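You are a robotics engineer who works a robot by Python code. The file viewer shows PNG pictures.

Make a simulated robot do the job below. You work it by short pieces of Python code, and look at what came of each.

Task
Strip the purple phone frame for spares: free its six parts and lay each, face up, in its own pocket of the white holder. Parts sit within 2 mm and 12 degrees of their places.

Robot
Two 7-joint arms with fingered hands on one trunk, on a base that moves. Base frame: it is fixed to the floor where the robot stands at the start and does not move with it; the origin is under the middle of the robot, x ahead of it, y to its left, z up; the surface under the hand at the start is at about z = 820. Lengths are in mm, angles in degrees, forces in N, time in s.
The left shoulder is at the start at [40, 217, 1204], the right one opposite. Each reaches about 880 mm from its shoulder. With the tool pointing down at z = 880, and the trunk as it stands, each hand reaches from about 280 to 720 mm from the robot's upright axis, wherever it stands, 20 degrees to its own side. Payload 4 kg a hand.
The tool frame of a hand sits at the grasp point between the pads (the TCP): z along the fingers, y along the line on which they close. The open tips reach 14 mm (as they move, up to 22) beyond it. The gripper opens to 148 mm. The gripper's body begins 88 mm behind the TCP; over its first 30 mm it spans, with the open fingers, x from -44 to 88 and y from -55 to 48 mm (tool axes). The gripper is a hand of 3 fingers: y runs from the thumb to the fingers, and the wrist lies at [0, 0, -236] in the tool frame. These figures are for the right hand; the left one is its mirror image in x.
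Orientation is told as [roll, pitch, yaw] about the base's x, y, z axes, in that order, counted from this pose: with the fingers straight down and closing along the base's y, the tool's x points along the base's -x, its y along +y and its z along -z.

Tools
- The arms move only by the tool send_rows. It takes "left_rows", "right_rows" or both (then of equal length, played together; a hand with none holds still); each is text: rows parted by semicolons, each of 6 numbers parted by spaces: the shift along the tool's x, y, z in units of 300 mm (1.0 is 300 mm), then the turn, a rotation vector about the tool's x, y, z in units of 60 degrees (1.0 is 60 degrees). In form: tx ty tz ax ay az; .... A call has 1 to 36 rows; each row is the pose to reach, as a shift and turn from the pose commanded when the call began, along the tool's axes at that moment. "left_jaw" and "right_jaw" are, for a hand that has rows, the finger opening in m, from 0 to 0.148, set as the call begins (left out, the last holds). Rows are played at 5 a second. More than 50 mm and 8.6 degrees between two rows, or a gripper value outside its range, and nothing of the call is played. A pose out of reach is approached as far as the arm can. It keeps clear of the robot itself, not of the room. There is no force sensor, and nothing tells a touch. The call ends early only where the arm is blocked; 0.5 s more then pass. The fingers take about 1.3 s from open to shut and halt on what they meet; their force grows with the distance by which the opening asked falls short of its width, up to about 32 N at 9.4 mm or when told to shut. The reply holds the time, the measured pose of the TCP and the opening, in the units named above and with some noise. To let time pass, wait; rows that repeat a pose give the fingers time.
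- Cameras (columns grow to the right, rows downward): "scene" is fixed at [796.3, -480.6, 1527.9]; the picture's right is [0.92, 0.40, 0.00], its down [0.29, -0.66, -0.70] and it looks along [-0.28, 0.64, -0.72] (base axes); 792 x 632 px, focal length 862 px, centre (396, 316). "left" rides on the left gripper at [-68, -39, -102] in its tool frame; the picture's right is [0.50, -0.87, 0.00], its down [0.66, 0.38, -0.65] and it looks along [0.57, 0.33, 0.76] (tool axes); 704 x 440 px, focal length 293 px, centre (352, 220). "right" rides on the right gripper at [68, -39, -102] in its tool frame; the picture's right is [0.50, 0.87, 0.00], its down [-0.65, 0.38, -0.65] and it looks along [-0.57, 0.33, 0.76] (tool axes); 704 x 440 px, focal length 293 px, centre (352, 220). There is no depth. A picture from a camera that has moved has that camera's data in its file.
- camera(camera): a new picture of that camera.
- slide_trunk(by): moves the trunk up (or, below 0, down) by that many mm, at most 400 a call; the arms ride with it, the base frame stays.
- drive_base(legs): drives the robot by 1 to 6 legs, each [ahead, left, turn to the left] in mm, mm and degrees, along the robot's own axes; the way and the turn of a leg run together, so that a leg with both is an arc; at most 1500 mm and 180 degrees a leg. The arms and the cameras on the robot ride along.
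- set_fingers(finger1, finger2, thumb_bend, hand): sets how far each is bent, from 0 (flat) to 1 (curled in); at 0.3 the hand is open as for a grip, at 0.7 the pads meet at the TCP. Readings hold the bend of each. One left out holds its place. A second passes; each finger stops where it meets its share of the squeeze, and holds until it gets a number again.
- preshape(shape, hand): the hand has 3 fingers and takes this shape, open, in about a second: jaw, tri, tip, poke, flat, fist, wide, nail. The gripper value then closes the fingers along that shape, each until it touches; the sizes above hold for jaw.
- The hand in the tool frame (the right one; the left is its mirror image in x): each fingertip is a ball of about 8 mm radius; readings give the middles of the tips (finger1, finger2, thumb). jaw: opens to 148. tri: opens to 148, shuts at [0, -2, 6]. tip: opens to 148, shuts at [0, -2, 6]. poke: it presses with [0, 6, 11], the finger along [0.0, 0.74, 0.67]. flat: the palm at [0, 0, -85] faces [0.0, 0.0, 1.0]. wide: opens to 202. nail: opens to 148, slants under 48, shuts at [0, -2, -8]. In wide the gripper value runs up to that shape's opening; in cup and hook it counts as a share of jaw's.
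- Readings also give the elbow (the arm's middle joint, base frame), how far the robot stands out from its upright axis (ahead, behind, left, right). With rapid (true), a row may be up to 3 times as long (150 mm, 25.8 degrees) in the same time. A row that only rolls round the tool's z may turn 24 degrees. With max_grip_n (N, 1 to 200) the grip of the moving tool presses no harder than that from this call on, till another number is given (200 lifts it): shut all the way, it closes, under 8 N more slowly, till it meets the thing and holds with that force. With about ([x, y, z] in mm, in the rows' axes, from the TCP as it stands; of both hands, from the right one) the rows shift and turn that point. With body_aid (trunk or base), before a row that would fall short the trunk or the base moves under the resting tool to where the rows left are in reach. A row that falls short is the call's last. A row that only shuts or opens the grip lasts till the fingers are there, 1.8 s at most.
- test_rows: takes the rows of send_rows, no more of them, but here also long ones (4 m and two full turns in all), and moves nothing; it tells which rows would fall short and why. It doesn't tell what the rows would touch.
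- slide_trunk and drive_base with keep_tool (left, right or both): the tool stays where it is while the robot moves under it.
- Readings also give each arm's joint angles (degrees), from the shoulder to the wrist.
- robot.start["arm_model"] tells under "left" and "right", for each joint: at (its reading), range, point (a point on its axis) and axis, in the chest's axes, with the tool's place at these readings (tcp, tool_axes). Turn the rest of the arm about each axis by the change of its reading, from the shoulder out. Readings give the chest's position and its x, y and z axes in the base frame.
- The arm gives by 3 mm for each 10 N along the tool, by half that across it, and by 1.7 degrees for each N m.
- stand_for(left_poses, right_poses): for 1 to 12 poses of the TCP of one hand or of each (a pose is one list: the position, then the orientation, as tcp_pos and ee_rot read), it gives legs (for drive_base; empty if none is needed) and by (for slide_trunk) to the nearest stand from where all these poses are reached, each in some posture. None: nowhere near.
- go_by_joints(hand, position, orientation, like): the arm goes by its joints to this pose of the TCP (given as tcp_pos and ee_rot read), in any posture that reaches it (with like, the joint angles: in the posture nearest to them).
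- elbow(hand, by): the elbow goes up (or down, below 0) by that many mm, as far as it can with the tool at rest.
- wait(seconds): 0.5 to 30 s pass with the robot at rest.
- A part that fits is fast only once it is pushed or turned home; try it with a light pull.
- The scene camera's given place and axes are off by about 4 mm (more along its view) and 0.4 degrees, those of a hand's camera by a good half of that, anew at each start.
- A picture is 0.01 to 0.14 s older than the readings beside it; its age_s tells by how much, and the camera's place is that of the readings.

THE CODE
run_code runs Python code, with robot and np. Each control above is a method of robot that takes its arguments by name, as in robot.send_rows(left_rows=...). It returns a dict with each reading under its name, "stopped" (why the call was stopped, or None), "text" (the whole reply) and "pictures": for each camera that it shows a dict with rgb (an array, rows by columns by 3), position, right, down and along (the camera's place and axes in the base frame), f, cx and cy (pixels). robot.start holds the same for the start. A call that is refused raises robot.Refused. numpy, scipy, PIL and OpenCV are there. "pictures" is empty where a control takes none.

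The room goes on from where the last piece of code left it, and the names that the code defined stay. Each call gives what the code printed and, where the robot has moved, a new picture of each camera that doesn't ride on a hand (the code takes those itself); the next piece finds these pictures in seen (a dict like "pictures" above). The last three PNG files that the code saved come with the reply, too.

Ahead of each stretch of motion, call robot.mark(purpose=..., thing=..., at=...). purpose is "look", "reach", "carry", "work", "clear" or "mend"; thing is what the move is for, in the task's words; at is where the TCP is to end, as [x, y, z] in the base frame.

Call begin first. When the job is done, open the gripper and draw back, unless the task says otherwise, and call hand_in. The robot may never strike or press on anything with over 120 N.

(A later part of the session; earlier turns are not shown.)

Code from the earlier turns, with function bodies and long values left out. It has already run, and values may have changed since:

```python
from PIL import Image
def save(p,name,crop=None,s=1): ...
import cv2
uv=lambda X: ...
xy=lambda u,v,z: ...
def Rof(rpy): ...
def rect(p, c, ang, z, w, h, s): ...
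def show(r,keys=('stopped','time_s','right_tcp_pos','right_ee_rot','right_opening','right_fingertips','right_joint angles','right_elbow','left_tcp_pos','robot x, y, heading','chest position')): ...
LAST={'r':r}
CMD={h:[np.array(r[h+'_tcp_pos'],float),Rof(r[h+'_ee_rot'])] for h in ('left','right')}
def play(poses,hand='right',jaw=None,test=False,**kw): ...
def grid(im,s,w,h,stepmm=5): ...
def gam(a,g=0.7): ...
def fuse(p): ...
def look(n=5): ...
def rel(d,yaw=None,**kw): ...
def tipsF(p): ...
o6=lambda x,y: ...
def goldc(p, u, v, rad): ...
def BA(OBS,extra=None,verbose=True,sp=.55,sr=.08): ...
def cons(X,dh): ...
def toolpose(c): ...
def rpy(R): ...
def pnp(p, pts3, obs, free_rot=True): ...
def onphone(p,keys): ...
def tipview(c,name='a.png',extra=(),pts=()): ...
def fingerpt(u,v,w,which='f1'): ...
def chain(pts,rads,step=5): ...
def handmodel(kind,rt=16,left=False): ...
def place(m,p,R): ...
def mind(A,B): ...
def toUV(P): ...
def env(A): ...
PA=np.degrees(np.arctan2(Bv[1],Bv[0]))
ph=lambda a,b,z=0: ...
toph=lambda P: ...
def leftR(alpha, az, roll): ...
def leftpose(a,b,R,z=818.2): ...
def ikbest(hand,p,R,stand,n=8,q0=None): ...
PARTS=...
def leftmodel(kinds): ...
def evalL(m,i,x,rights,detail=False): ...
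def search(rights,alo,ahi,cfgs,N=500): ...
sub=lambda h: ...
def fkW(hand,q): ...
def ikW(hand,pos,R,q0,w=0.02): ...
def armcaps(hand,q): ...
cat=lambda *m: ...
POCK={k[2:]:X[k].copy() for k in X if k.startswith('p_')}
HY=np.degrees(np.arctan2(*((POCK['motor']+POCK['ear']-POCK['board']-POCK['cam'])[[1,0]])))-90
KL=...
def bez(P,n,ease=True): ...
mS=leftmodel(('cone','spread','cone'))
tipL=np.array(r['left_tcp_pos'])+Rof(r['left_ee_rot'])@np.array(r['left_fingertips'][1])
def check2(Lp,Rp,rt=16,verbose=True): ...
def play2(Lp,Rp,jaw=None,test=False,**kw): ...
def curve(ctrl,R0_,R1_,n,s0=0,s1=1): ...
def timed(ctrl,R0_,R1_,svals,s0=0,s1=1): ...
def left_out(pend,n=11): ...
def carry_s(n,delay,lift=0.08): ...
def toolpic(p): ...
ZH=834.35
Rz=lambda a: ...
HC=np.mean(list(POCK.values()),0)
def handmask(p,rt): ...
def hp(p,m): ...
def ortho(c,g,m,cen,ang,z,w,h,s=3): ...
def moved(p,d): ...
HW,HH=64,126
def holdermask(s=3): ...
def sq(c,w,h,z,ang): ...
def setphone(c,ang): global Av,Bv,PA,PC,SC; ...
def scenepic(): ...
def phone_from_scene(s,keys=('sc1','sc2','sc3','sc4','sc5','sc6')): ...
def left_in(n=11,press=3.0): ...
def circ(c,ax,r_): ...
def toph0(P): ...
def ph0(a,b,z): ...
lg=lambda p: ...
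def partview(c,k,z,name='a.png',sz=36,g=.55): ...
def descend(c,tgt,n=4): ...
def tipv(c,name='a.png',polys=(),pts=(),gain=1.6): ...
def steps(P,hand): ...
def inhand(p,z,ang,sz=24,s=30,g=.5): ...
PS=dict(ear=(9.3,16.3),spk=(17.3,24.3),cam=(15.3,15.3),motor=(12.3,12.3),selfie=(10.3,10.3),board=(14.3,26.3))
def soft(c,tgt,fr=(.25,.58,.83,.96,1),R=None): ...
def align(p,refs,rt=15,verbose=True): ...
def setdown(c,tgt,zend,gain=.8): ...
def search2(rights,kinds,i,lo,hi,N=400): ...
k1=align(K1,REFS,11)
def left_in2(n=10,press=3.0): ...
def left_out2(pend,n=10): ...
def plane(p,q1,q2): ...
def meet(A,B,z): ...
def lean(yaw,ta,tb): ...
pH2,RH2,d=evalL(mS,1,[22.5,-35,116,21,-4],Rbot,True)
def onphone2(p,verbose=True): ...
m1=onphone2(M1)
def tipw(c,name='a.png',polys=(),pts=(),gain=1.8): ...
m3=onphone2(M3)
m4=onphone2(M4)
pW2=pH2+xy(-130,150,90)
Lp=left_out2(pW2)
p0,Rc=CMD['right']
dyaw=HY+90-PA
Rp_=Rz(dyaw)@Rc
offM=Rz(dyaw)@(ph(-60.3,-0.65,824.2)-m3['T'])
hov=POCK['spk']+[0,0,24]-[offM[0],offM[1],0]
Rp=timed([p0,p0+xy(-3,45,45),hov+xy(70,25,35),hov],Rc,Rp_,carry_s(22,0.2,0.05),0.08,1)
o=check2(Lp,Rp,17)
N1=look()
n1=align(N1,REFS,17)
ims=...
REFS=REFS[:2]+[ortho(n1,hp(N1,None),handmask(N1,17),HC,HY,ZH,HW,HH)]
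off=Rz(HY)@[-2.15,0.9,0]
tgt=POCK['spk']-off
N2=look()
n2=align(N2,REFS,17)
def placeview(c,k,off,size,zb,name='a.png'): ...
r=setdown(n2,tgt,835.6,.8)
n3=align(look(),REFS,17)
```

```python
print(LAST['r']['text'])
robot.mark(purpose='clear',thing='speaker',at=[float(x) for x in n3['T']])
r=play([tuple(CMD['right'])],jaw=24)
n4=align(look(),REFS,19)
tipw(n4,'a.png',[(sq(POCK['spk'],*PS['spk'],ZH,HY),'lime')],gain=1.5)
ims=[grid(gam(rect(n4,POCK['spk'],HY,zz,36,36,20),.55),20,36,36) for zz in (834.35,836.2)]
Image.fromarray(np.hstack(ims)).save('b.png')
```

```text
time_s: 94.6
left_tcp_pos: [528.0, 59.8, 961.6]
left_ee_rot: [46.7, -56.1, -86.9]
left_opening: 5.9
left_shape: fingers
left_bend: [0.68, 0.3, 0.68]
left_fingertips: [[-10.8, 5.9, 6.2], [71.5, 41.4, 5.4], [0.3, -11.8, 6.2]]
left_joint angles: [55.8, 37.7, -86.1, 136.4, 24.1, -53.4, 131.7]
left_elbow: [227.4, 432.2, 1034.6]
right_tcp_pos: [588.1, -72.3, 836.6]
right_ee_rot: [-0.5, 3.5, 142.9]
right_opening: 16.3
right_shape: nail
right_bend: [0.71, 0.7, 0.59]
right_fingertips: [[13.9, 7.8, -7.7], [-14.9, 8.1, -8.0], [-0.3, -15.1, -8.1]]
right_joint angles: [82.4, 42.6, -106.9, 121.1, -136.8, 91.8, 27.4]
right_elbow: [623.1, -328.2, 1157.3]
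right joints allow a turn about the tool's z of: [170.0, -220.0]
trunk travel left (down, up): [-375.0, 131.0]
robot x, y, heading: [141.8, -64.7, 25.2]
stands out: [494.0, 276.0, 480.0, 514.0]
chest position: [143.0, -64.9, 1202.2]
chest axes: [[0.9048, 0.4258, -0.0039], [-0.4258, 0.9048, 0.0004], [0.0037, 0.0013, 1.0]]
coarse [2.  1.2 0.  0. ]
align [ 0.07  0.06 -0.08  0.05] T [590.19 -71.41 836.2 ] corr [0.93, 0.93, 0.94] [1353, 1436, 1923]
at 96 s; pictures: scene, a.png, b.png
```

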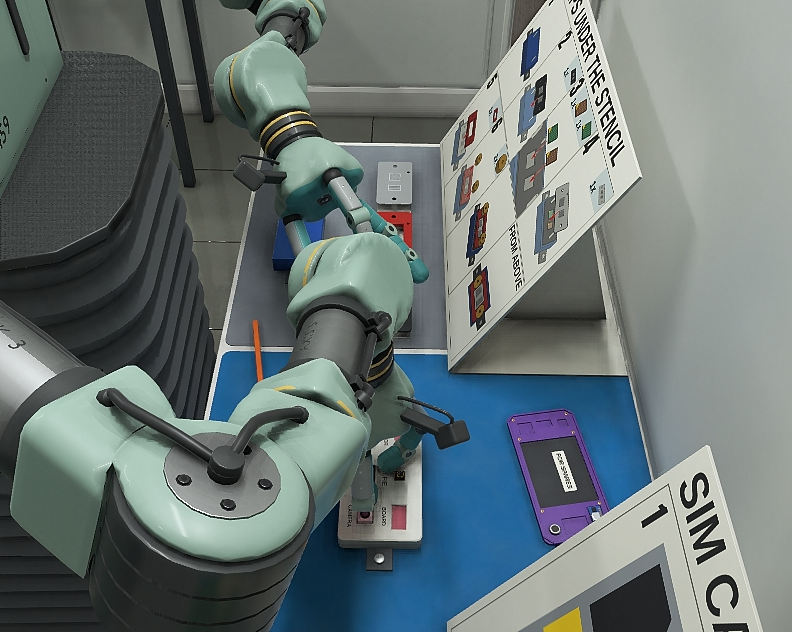

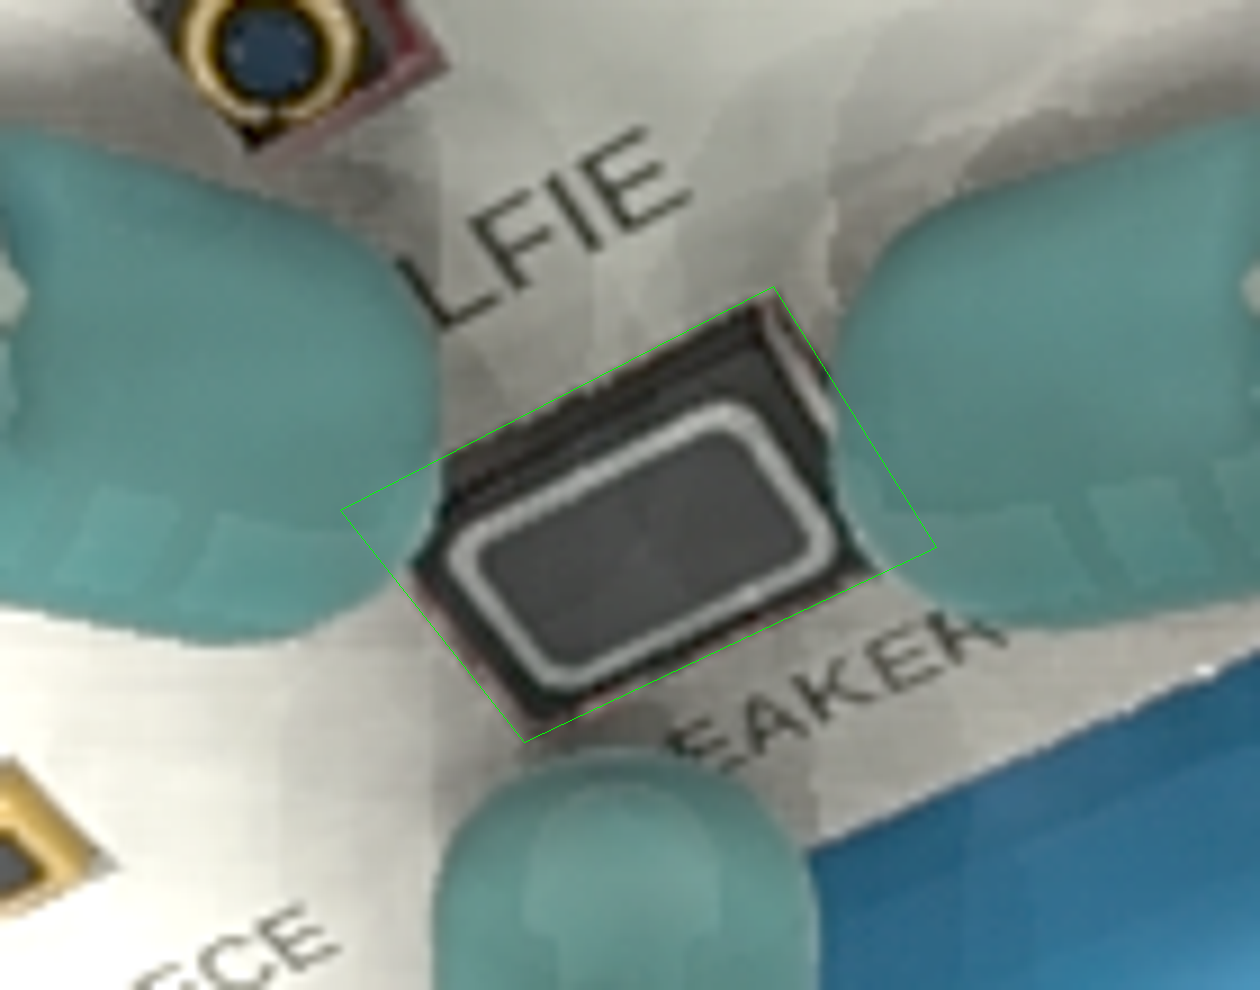

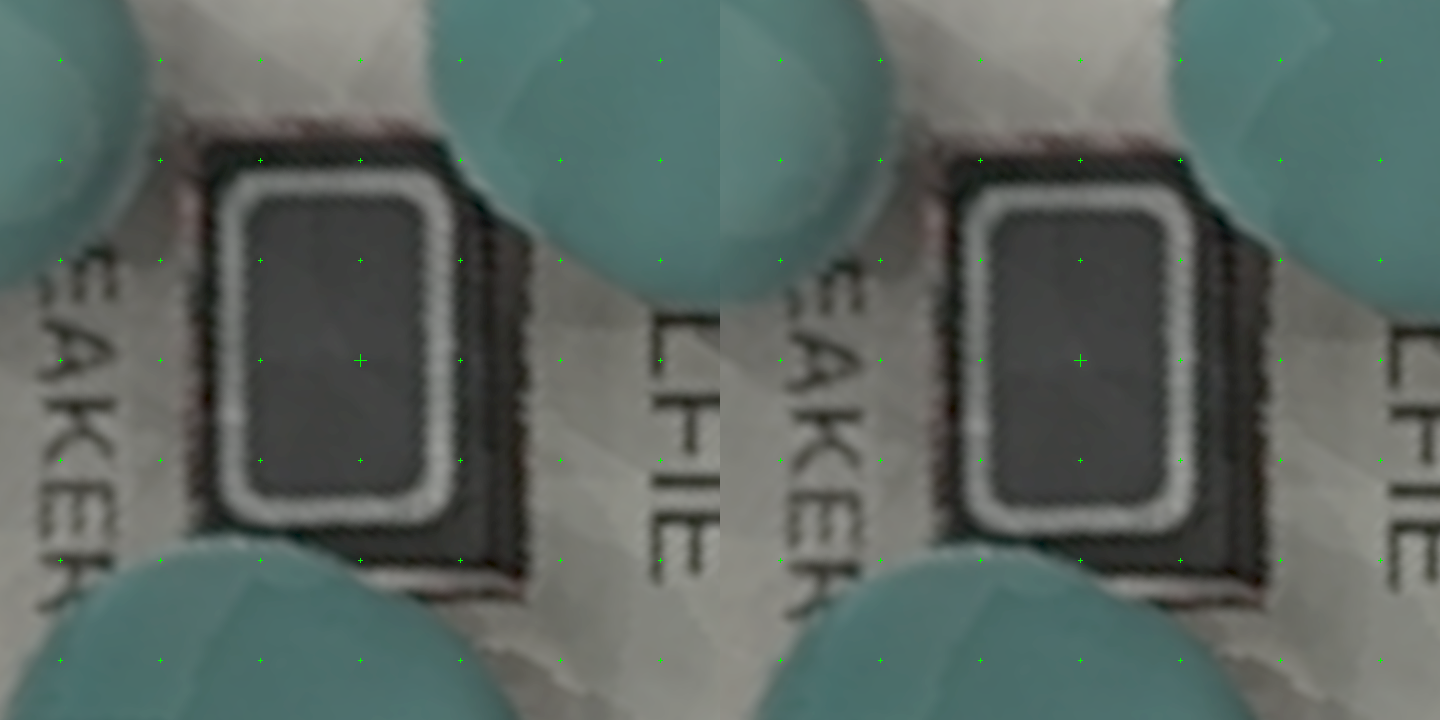

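```python
print('before',ph(0,0,821.3),PA)
sp=scenepic()
c_,a_=phone_from_scene(sp);setphone(c_,a_)
print('after',ph(0,0,821.3),PA)
ims=[grid(gam(rect(sp,ph(-58,0,821.3),PA,821.3,50,80,12),.7),12,50,80)]
Image.fromarray(np.hstack(ims)).save('a.png')
m=sub(handmodel('nail',16))
for k in ('motor','board'):
    for yaw in (3,18,25,33,40,48,55,63,78,93):
        A=place(m,ph(*PARTS[k],821.5),Rof([0,0,yaw]))
        print(k,yaw,'fingers rel PA',[(round(yaw+d-PA))%360 for d in (150,30,-90)],env(A))
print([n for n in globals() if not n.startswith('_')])
```

```text
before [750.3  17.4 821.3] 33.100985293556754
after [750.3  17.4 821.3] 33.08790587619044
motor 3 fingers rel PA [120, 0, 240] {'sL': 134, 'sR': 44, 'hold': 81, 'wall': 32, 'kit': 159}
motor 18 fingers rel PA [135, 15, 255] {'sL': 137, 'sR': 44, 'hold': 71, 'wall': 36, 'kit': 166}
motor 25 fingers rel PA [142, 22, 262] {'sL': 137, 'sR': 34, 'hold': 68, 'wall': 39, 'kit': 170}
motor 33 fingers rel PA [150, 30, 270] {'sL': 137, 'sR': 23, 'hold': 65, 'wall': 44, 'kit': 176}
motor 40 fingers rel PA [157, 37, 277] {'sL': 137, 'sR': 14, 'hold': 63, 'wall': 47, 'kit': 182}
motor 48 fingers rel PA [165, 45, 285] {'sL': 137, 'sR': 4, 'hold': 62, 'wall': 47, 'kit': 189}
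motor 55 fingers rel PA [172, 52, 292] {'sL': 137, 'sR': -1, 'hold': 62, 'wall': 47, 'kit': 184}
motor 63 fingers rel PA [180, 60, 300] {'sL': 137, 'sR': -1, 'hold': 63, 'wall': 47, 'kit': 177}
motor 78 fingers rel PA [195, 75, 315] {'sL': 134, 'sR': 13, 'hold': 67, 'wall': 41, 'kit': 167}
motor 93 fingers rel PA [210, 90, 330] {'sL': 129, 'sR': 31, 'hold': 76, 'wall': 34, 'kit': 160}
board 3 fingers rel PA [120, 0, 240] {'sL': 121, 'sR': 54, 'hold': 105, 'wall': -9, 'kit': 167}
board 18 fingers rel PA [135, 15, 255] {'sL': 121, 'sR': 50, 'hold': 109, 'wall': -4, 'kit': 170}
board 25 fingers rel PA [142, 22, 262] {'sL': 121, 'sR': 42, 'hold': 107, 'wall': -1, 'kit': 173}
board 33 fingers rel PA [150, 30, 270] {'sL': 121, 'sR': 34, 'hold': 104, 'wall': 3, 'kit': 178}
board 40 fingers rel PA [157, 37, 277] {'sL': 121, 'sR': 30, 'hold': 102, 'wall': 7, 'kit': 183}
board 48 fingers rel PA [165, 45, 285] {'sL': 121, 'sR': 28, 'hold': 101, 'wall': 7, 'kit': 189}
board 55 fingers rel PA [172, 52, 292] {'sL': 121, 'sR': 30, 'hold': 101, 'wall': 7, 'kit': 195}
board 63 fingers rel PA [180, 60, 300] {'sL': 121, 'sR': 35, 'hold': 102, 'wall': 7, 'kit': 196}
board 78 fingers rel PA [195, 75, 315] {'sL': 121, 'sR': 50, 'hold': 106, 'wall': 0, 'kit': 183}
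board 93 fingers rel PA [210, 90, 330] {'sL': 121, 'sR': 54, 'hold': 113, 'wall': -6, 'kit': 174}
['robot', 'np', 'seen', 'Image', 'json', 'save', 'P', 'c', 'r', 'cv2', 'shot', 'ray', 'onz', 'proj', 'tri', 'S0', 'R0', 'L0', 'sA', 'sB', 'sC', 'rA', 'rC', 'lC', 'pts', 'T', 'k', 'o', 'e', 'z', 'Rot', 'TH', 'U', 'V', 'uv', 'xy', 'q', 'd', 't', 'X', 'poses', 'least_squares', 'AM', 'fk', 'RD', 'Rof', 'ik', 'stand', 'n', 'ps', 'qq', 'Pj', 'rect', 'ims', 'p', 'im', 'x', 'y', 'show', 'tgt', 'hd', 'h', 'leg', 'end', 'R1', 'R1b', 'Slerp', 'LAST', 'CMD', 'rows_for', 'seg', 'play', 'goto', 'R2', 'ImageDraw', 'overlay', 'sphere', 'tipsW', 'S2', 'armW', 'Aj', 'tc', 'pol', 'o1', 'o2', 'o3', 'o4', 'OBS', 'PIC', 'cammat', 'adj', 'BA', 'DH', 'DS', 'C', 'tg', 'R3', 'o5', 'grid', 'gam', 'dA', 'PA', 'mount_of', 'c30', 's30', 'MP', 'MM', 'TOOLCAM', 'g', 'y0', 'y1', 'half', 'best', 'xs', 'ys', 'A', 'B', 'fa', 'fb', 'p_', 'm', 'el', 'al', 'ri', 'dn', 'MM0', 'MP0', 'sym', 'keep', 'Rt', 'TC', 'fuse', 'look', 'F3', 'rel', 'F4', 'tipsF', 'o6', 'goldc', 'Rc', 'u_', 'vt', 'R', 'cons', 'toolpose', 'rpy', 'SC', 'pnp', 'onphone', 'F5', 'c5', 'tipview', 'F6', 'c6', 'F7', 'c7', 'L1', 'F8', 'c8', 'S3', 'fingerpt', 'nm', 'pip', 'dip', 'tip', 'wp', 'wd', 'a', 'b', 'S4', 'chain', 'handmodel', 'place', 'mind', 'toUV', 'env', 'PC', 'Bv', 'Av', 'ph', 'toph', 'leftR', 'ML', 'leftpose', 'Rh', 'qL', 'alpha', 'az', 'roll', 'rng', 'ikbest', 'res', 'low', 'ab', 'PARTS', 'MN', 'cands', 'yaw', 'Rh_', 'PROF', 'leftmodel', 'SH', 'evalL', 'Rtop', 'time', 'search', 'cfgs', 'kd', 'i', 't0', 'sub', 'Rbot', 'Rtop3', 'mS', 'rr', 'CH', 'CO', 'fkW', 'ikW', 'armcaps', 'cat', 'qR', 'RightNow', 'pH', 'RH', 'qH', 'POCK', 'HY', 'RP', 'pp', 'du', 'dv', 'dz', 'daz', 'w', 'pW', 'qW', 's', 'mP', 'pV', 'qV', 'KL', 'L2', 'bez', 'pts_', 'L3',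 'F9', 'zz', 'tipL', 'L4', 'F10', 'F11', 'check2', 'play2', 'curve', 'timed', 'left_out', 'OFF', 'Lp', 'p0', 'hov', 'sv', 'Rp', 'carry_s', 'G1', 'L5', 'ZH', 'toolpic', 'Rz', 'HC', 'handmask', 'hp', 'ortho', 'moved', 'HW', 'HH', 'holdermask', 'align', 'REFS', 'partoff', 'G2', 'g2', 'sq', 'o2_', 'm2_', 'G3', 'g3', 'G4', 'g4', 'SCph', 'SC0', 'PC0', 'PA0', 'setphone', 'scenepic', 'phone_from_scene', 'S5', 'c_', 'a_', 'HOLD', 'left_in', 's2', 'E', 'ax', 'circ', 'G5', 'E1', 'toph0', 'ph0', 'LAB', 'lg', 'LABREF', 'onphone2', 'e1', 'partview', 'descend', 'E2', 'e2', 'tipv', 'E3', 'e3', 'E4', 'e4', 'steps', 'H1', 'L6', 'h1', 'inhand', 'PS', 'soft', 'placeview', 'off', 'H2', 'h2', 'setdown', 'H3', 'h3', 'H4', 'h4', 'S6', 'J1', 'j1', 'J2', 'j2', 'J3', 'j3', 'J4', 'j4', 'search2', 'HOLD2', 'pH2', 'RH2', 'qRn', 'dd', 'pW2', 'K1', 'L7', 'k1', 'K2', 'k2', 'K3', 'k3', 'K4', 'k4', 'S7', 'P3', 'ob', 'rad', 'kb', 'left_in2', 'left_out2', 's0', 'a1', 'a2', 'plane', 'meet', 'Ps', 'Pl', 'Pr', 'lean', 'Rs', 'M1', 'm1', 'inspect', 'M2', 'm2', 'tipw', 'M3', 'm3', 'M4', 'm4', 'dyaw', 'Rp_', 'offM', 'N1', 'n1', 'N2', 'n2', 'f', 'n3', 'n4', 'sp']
at 96 s; pictures: a.png
```

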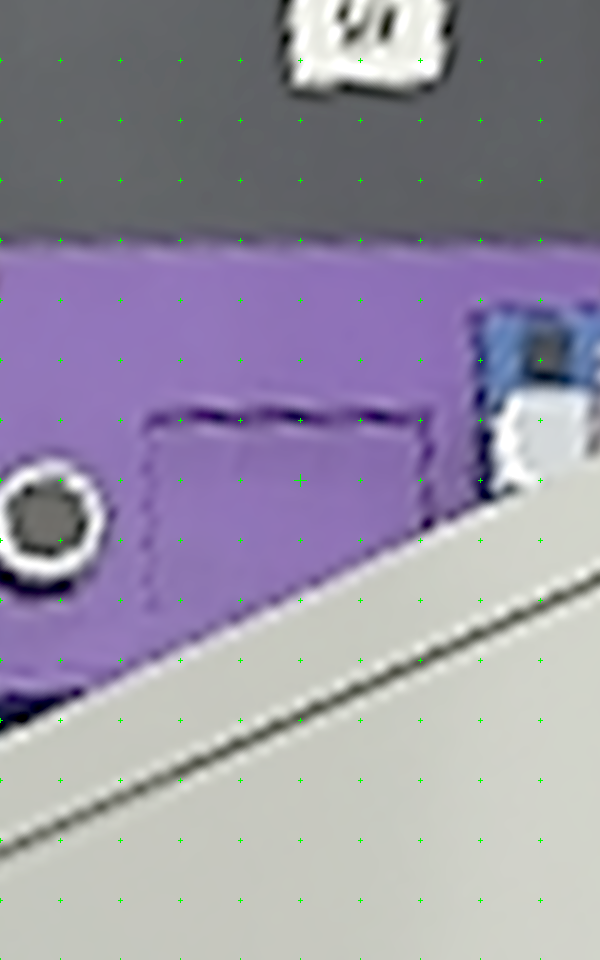

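```python
for nm_,cc in (('m1',m1),('m4',m4),('k1',k1)):
    print(nm_,toph(cc['T']),toph(cc['position']))
ims=[grid(gam(rect(cc,ph(*PARTS['motor']),PA,821.3,40,40,16),.55),16,40,40) for cc in (m1,m4)]
ims2=[grid(gam(rect(cc,ph(*PARTS['board']),PA,821.3,40,40,16),.55),16,40,40) for cc in (m1,m4)]
Image.fromarray(np.vstack([np.hstack(ims),np.hstack(ims2)])).save('a.png')
Image.fromarray(cv2.resize(gam(m1['rgb'],.6),None,fx=2,fy=2,interpolation=cv2.INTER_CUBIC)).save('b.png')
print(pH2,toph(pH2),tipL if not callable(tipL) else '')
```

```text
m1 [-59.2  -4.6 832.8] [-124.   -38.7  939.1]
m4 [-64.6  -0.1 833.5] [-128.6  -34.1  940.4]
k1 [   8.9 -155.5  856.8] [ -52.1 -205.3  959.1]
[706.3 -29.7 871.9] [-15.5 -62.6 871.9] [758.1 -11.5 830.2]
at 96 s; pictures: a.png, b.png
```

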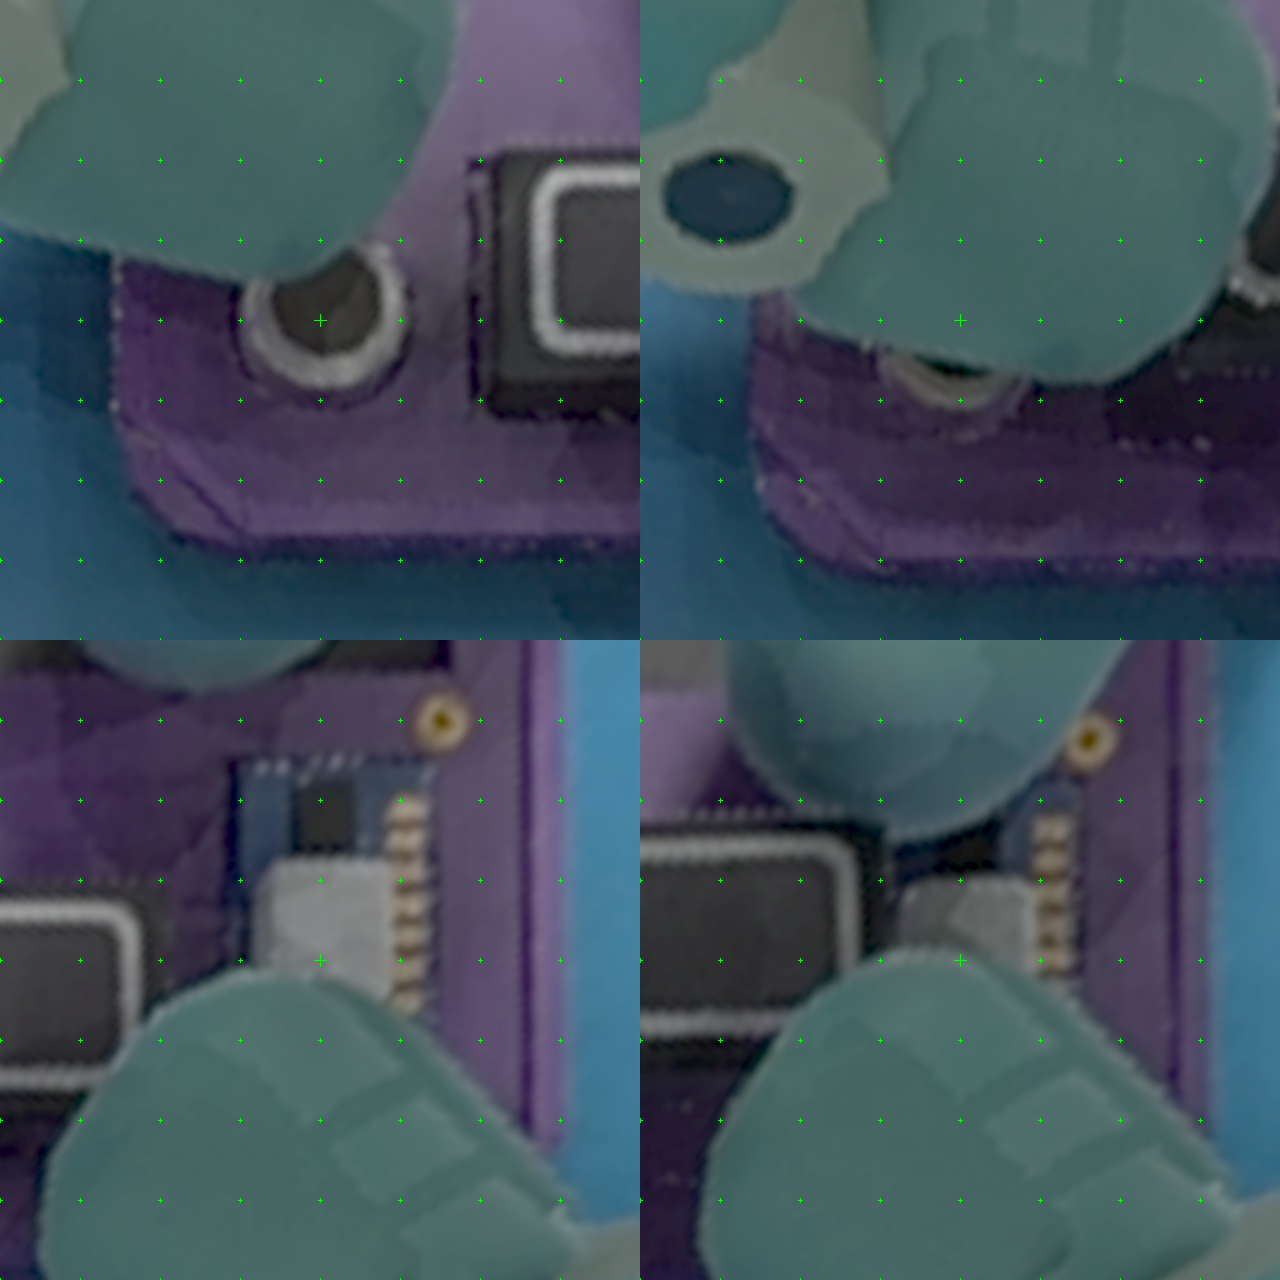

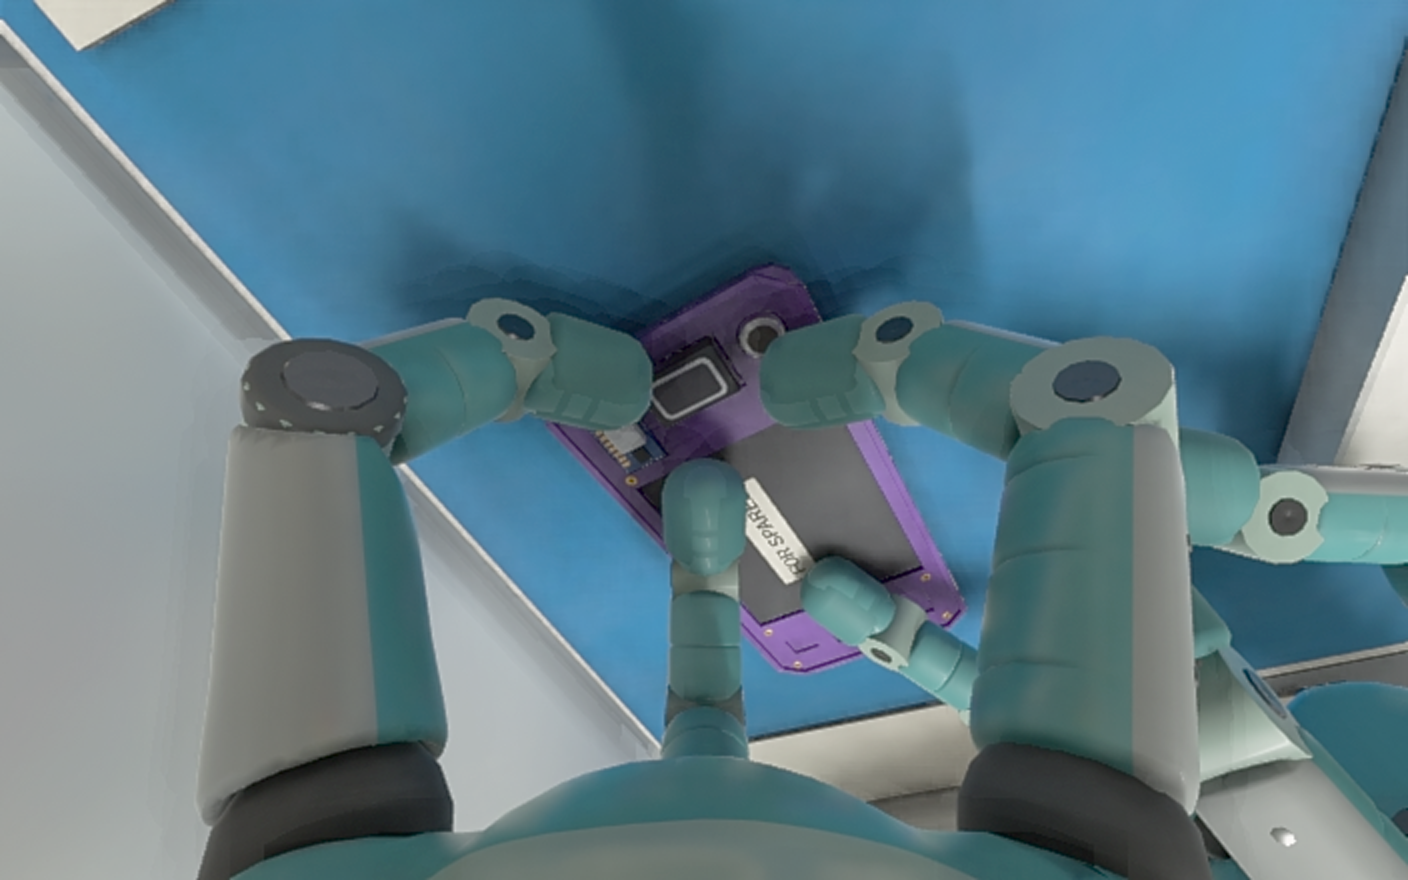

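```python
for k in POCK: print(k,(Rz(-HY)@(POCK[k]-POCK['motor'])).round(1),PS[k])
m=sub(handmodel('nail',16))
Lh=place(mS,pH2,RH2)
for yaw in (-12,3,10,100,108,115,123,130):
    A=place(m,ph(*PARTS['motor'],821.5),Rof([0,0,yaw]))
    print(yaw,'fingers rel PA',[(round(yaw+d-PA))%360 for d in (150,30,-90)],env(A),'left',round(mind(A,Lh)))
for yaw in (3,115,123):
    Rm=lean(yaw,0,0)
    p0,Rc=CMD['right'];hov=ph(*PARTS['motor'],833)
    Rp=curve([p0,p0+[0,0,45],p0+[0,0,45],hov+xy(15,50,55),hov],Rc,Rm,17,0.15,0.95)
    Lp=[tuple(CMD['left'])]*6+left_in2()
    print(yaw,steps(Rp,'right'));o=check2(Lp,Rp,17)
```

```text
board [ -0.2 -87.4   0. ] (14.3, 26.3)
cam [-31.  -87.3   0. ] (15.3, 15.3)
ear [-30.7  -0.    0. ] (9.3, 16.3)
motor [0. 0. 0.] (12.3, 12.3)
selfie [ -0.1 -43.7   0. ] (10.3, 10.3)
spk [-30.9 -43.7   0. ] (17.3, 24.3)
-12 fingers rel PA [105, 345, 225] {'sL': 129, 'sR': 44, 'hold': 82, 'wall': 31, 'kit': 157} left 5
3 fingers rel PA [120, 0, 240] {'sL': 134, 'sR': 44, 'hold': 81, 'wall': 32, 'kit': 159} left -8
10 fingers rel PA [127, 7, 247] {'sL': 137, 'sR': 44, 'hold': 76, 'wall': 33, 'kit': 162} left -14
100 fingers rel PA [217, 97, 337] {'sL': 129, 'sR': 40, 'hold': 81, 'wall': 32, 'kit': 158} left 11
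108 fingers rel PA [225, 105, 345] {'sL': 129, 'sR': 44, 'hold': 88, 'wall': 31, 'kit': 157} left 5
115 fingers rel PA [232, 112, 352] {'sL': 131, 'sR': 44, 'hold': 86, 'wall': 31, 'kit': 157} left -1
123 fingers rel PA [240, 120, 0] {'sL': 134, 'sR': 44, 'hold': 81, 'wall': 26, 'kit': 159} left -8
130 fingers rel PA [247, 127, 7] {'sL': 137, 'sR': 44, 'hold': 76, 'wall': 19, 'kit': 162} left -14
3 (np.float64(18.2), np.float64(13.9))
[(84, 43, 99, 0), (85, 43, 102, 0), (87, 43, 103, 0), (88, 43, 99, 0), (84, 43, 88, 0), (81, 43, 78, 0), (76, 41, 71, 0), (76, 37, 68, 0), (77, 36, 66, 0), (64, 46, 67, 0), (40, 49, 68, 0), (25, 50, 62, 0), (19, 54, 51, 0), (13, 45, 38, 0), (5, 38, 31, 0), (-6, 32, 30, 0), (-8, 29, 31, 0), (-9, 25, 31, 0), (-9, 24, 31, 0)] q [ 57.   9. -90.  87.  17. -29. 124.] [  70.   34.  -79.   74. -138.  102.  119.]
115 (np.float64(18.2), np.float64(2.8))
[(84, 43, 99, 0), (85, 43, 102, 0), (87, 43, 103, 0), (88, 43, 101, 0), (91, 43, 93, 0), (91, 43, 84, 0), (82, 41, 74, 0), (69, 37, 65, 0), (57, 36, 57, 0), (49, 46, 51, 0), (37, 49, 48, 0), (25, 50, 47, 0), (19, 54, 44, 0), (19, 45, 35, 0), (13, 38, 30, 0), (1, 32, 30, 0), (-2, 29, 30, 0), (-1, 25, 30, 0), (-1, 24, 30, 0)] q [ 57.   9. -90.  87.  17. -29. 124.] [  80.   34.  -98.   74. -120.   88.   15.]
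123 (np.float64(18.2), np.float64(2.0))
[(84, 43, 99, 0), (85, 43, 102, 0), (87, 43, 103, 0), (88, 43, 101, 0), (92, 43, 93, 0), (92, 43, 85, 0), (83, 41, 76, 0), (70, 37, 68, 0), (57, 36, 61, 0), (48, 46, 56, 0), (39, 49, 55, 0), (26, 50, 47, 0), (21, 54, 36, 0), (21, 45, 29, 0), (6, 38, 26, 0), (-6, 32, 25, 0), (-8, 29, 26, 0), (-9, 25, 26, 0), (-9, 24, 26, 0)] q [ 57.   9. -90.  87.  17. -29. 124.] [  81.   34. -100.   74. -119.   88.    7.]
at 96 s; pictures: none, as the robot has not moved
```

```python
Rm=lean(98,1.5,2.2)
def f2dir(yaw): return np.array([np.cos(np.radians(yaw+30)),np.sin(np.radians(yaw+30)),0])
p0,Rc=CMD['right'];hov=ph(*PARTS['motor'],833)-1.2*f2dir(98)
Rp=curve([p0,p0+[0,0,45],p0+[0,0,45],hov+xy(15,30,55),hov],Rc,Rm,17,0.15,0.95)
Lp=[tuple(CMD['left'])]*6+left_in2()
print(steps(Rp,'right'),steps(Lp,'left'));o=check2(Lp,Rp,15)
print(play2(Lp,Rp,test=True))
print([ (p-p0).round(1) for p,_ in Rp[:5]])
```

```text
(np.float64(17.9), np.float64(4.5)) (np.float64(32.3), np.float64(0.0))
[(84, 43, 99, 0), (85, 43, 102, 0), (87, 43, 103, 0), (90, 43, 99, 0), (93, 43, 90, 0), (93, 43, 79, 0), (85, 41, 67, 0), (72, 37, 56, 0), (61, 36, 45, 0), (55, 46, 36, 0), (41, 49, 30, 0), (30, 50, 27, 0), (24, 54, 27, 0), (22, 45, 29, 0), (25, 38, 31, 0), (17, 32, 31, 0), (16, 29, 32, 0), (16, 25, 32, 0), (16, 24, 32, 0)] q [ 57.   9. -90.  87.  17. -29. 124.] [  80.   33.  -97.   71. -122.   93.   29.]
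every row is in reach
left fingertips at the last pose, as now bent (base frame): [[715.0, -35.0, 878.0], [735.0, 33.0, 824.0], [703.0, -40.0, 862.0]]
right fingertips at the last pose, as now bent (base frame): [[758.0, -65.0, 843.0], [753.0, -31.0, 843.0], [784.0, -44.0, 842.0]]
[array([0. , 0. , 5.6]), array([ 0.5,  0.2, 14. ]), array([ 3.4,  1.1, 24.4]), array([12.4,  3.9, 33.2]), array([25.8,  7.9, 38.1])]
at 96 s; pictures: scene
```

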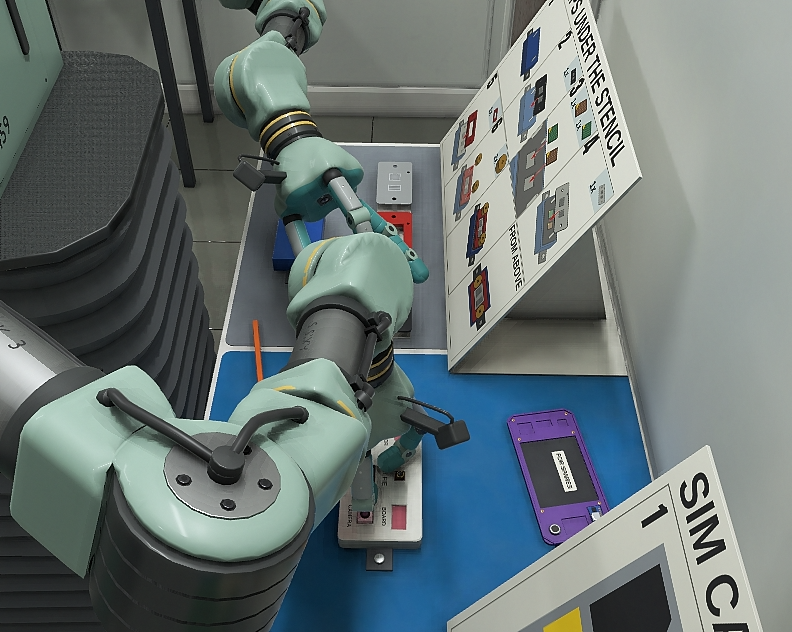

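```python
print(check2(Lp[-3:],Rp[-3:],19))
robot.mark(purpose='reach',thing='motor (left finger holds the phone frame down)',at=[float(x) for x in ph(*PARTS['motor'],821.6)])
r=play2(Lp,Rp)
print(r['right_tcp_pos'],r['left_tcp_pos'],CMD['left'][0],r['right_opening'])
Q1=look();q1=onphone2(Q1);partview(q1,'motor',(821.3,823.1))
Image.fromarray(cv2.resize(gam(q1['rgb'],.6),None,fx=2,fy=2,interpolation=cv2.INTER_CUBIC)).save('b.png')
```

```text
[(17, 29, 30, 0), (17, 25, 28, 0), (16, 24, 29, 0)] q [ 57.   9. -90.  87.  18. -29. 123.] [  79.   33.  -96.   71. -123.   94.   28.]
[[17 29 30  0]
 [17 25 28  0]
 [16 24 29  0]]
[764.9, -48.0, 833.2] [708.1, -28.9, 872.8] [706.3 -29.7 868.9] 23.5
['l1', 'l2', 'l4', 'sc4', 'sc5'] d [ 0.75 -0.98  0.6   0.15] T [765.35 -48.35 834.06] ph [-63.32 -23.31 834.06] res 1.78
at 100 s; pictures: scene, a.png, b.png
```

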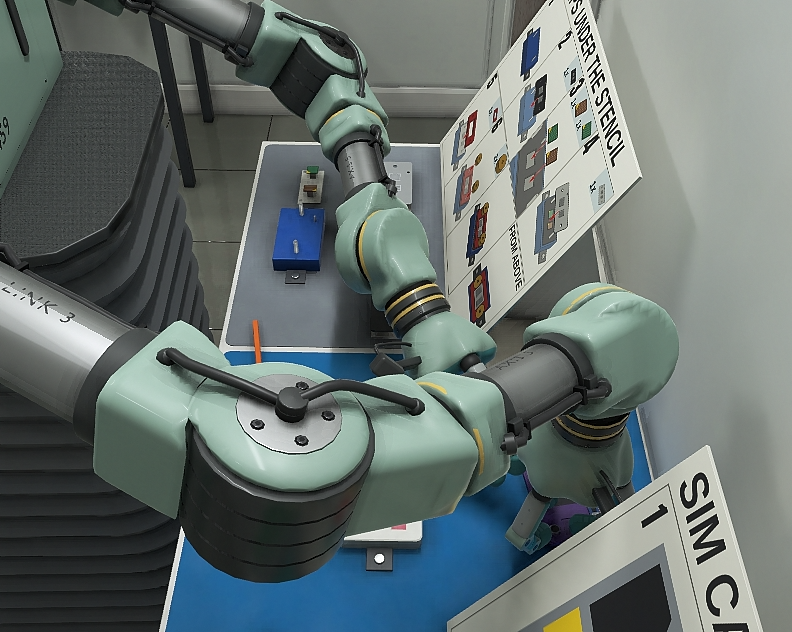

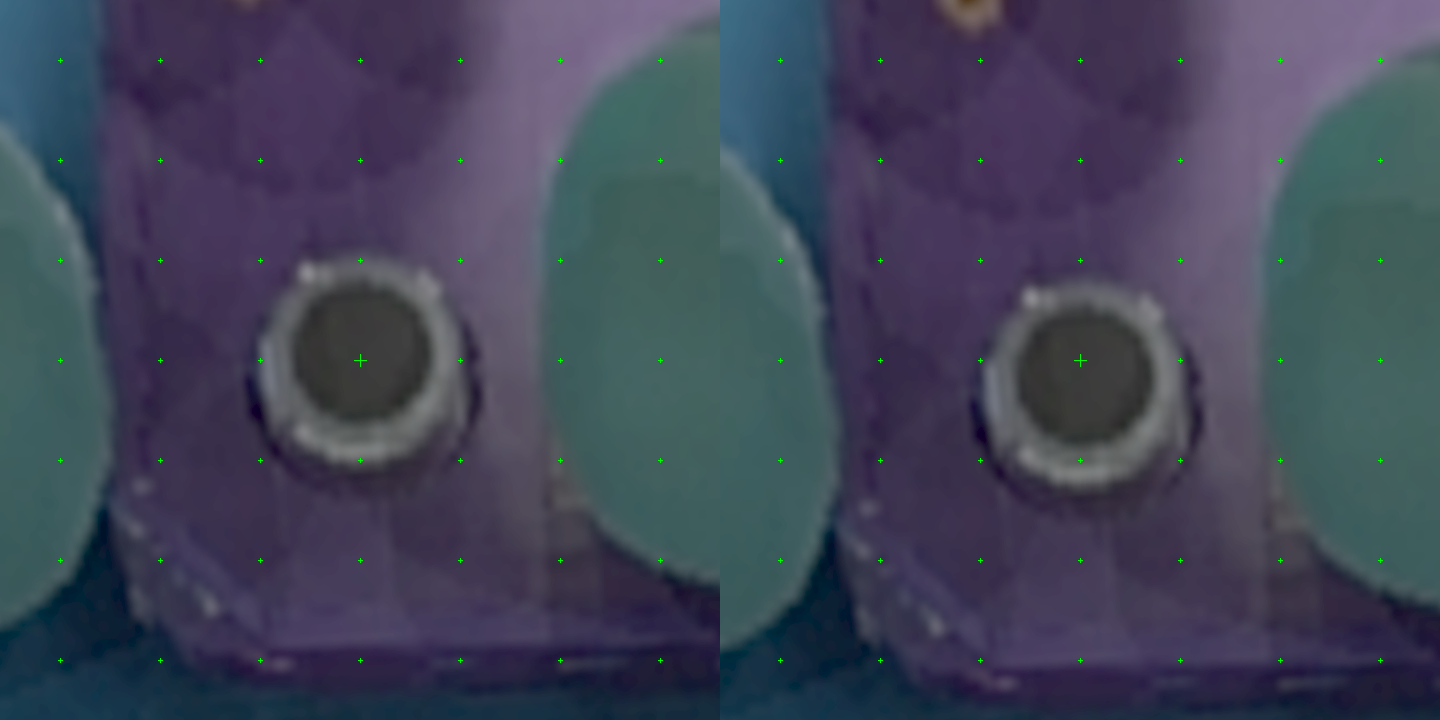

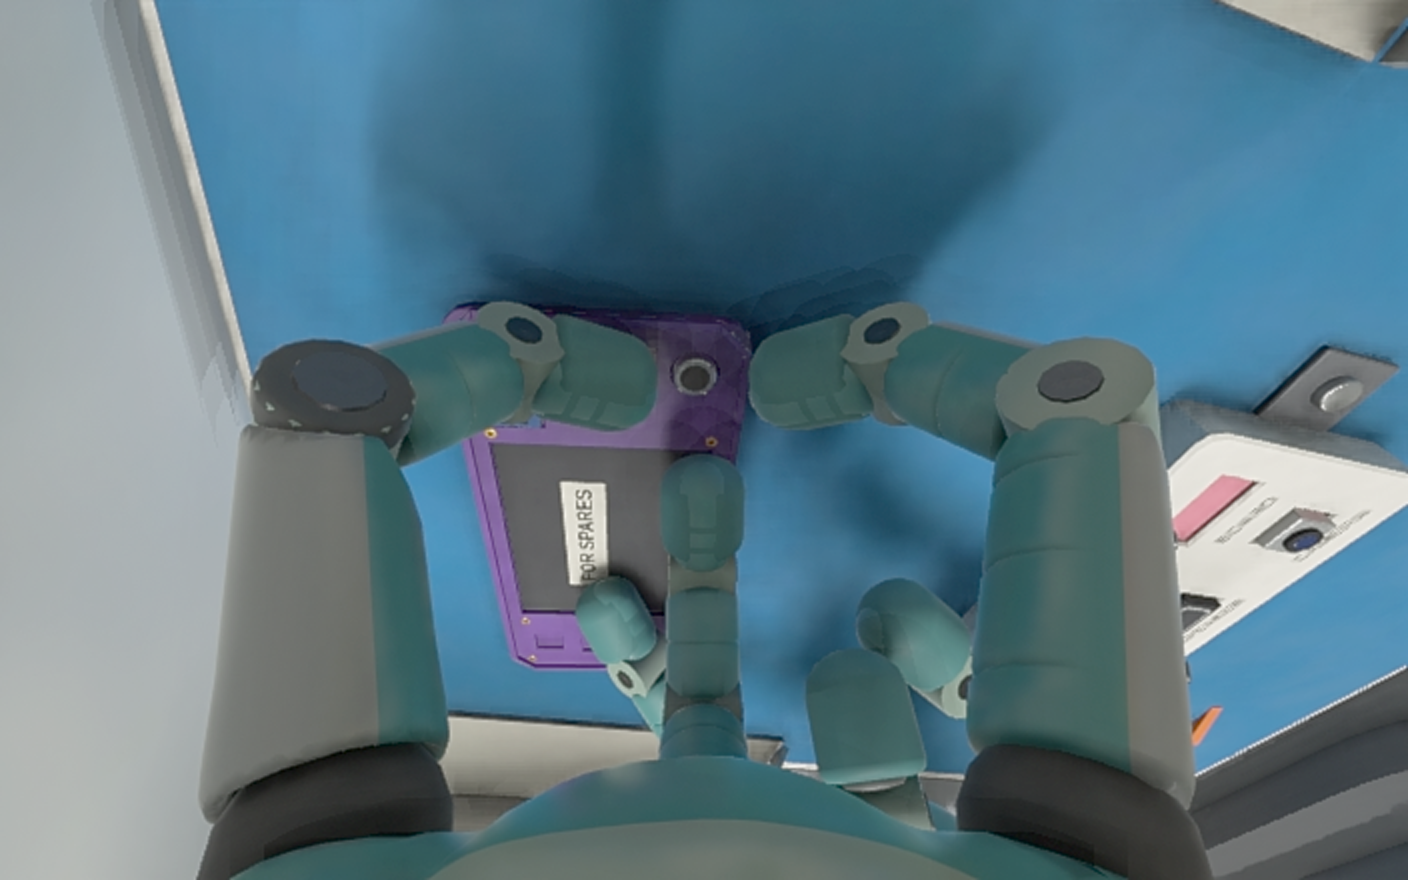

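```python
def descend(c,tgt,n=4,jaw=None):
    p0,Rc=CMD['right'];d=tgt-c['T'];rows=[]
    for i,s in enumerate({3:(.5,.85,1),4:(.35,.68,.9,1),5:(.25,.55,.78,.93,1)}[n]):
        rows.append((p0+np.r_[d[:2]*min(1,s*1.6),d[2]*s],Rc))
    return play(rows,jaw=jaw)
PARTS['motor']=(-63.0,-21.5)
r=descend(q1,ph(*PARTS['motor'],821.0)-1.2*f2dir(98),jaw=16)
print(r['right_tcp_pos'],CMD['right'][0],r['right_opening'],r['right_fingertips'],r['right_ee_rot'])
Q2=look();q2=onphone2(Q2);partview(q2,'motor',(821.3,823.1),name='b.png');tipw(q2)
```

```text
[766.8, -46.3, 822.4] [768.9 -47.3 819.9] 16.2 [[13.4, 7.0, -9.1], [-14.0, 7.4, -9.6], [-0.5, -14.5, -8.5]] [1.3, 2.0, 98.1]
['l1', 'l2', 'l4', 'sc6'] d [-0.4   0.04 -1.67  0.21] T [767.09 -46.46 820.91] ph [-62.68 -20.81 820.91] res 1.26
at 101 s; pictures: scene, b.png, a.png
```

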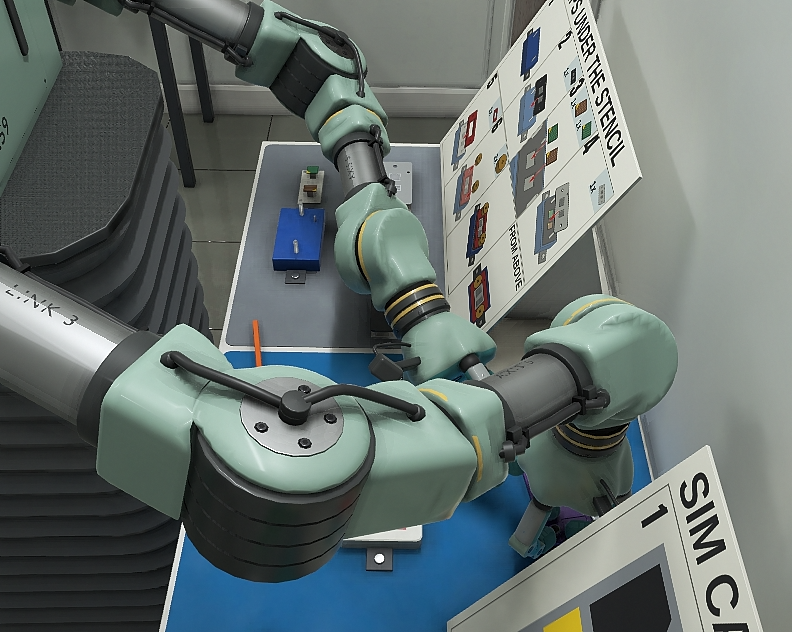

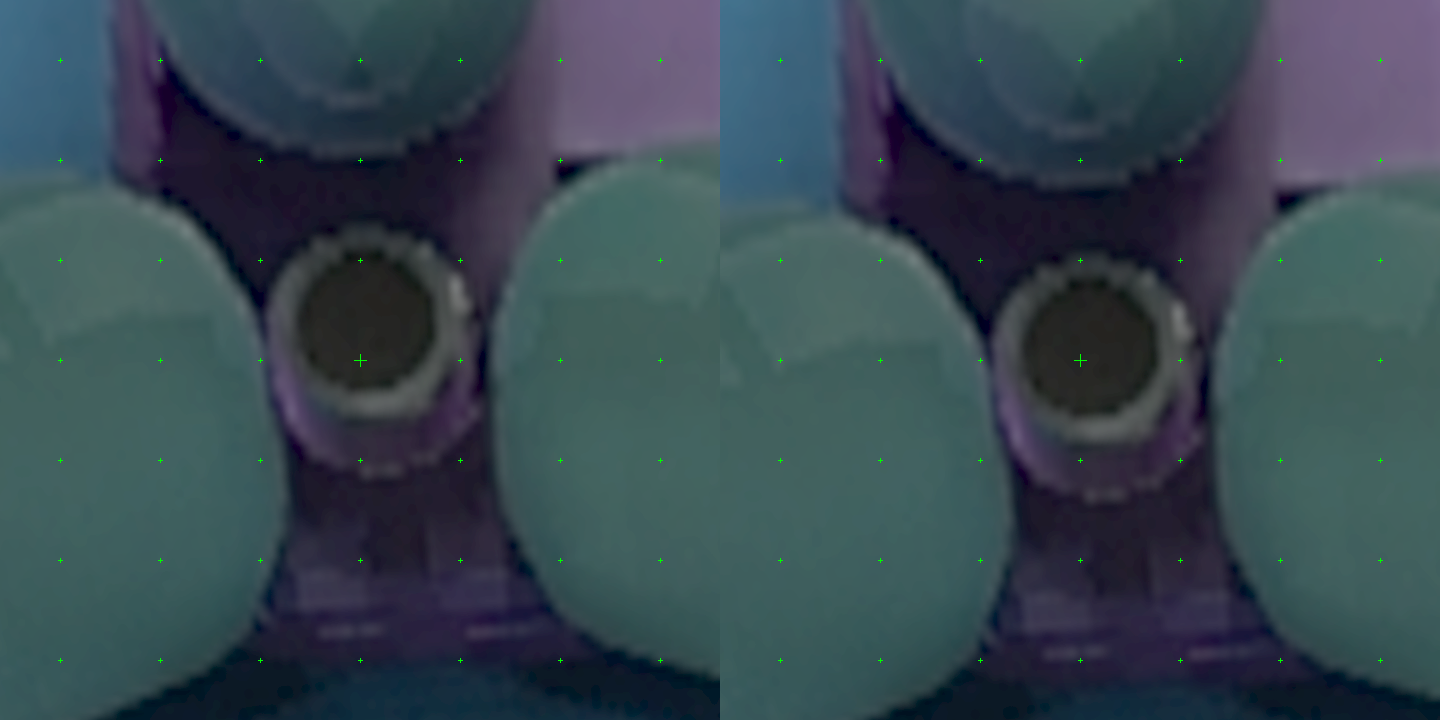

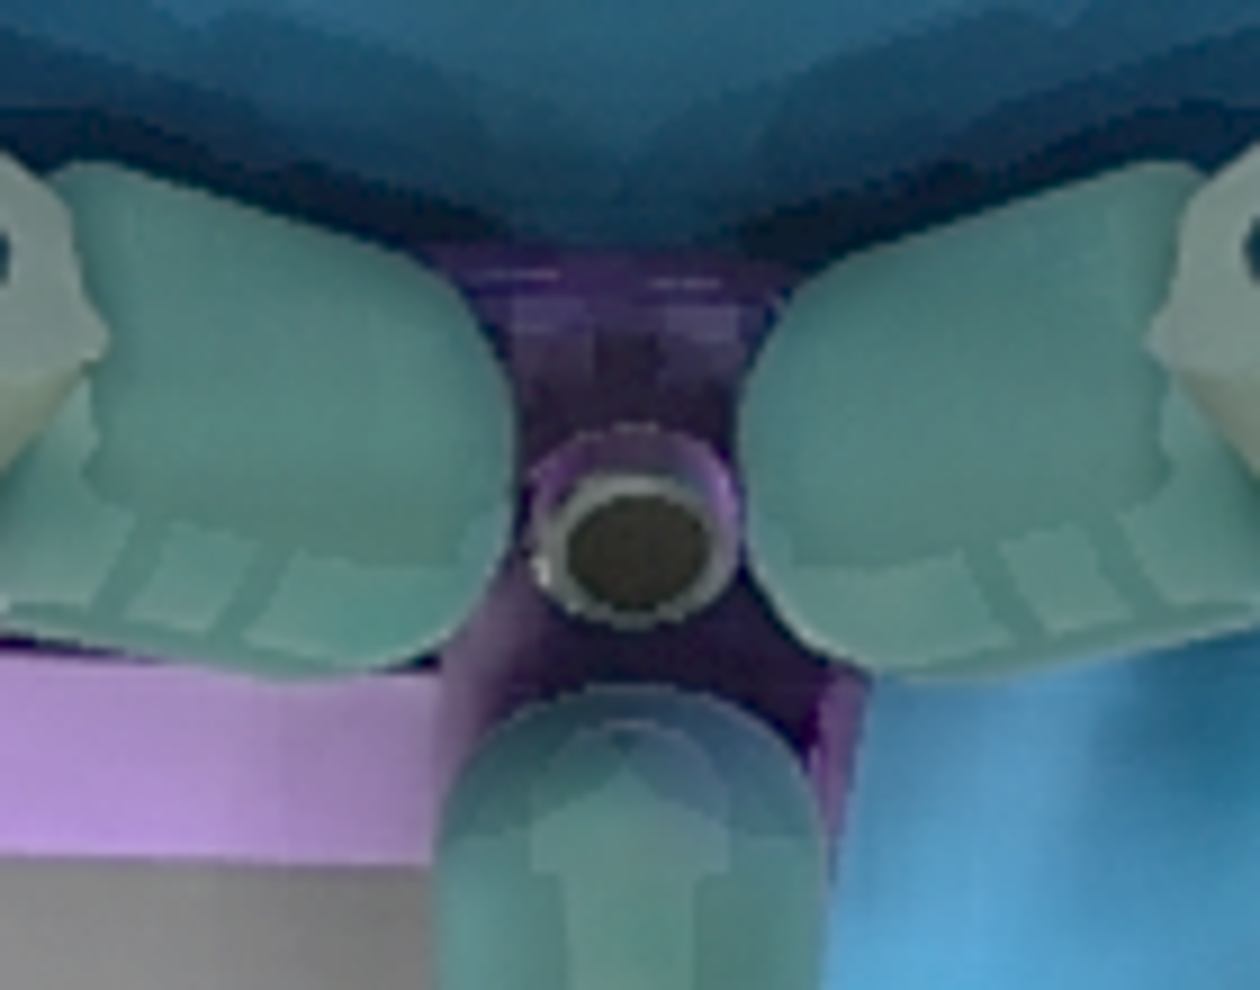

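```python
robot.mark(purpose='work',thing='motor: grip and pull it out of the phone frame',at=[float(x) for x in ph(*PARTS['motor'],830)])
r=play([tuple(CMD['right'])],jaw=0,max_grip_n=7)
print(r['right_tcp_pos'],CMD['right'][0],r['right_opening'],r['right_fingertips'],r['right_ee_rot'])
Q3=look();q3=onphone2(Q3);partview(q3,'motor',(821.3,823.1),name='b.png');tipw(q3)
```

```text
[766.6, -45.6, 822.9] [768.9 -47.3 819.9] 3.4 [[10.2, 5.0, -8.0], [-8.0, 3.7, -8.1], [-0.4, -9.8, -7.9]] [1.4, 2.3, 98.2]
['l1', 'l2', 'l4', 'sc2', 'sc4'] d [ 1.74 -1.72  2.    0.56] T [768.51 -48.58 824.85] ph [-65.24 -20.78 824.85] res 0.85
at 102 s; pictures: scene, b.png, a.png
```

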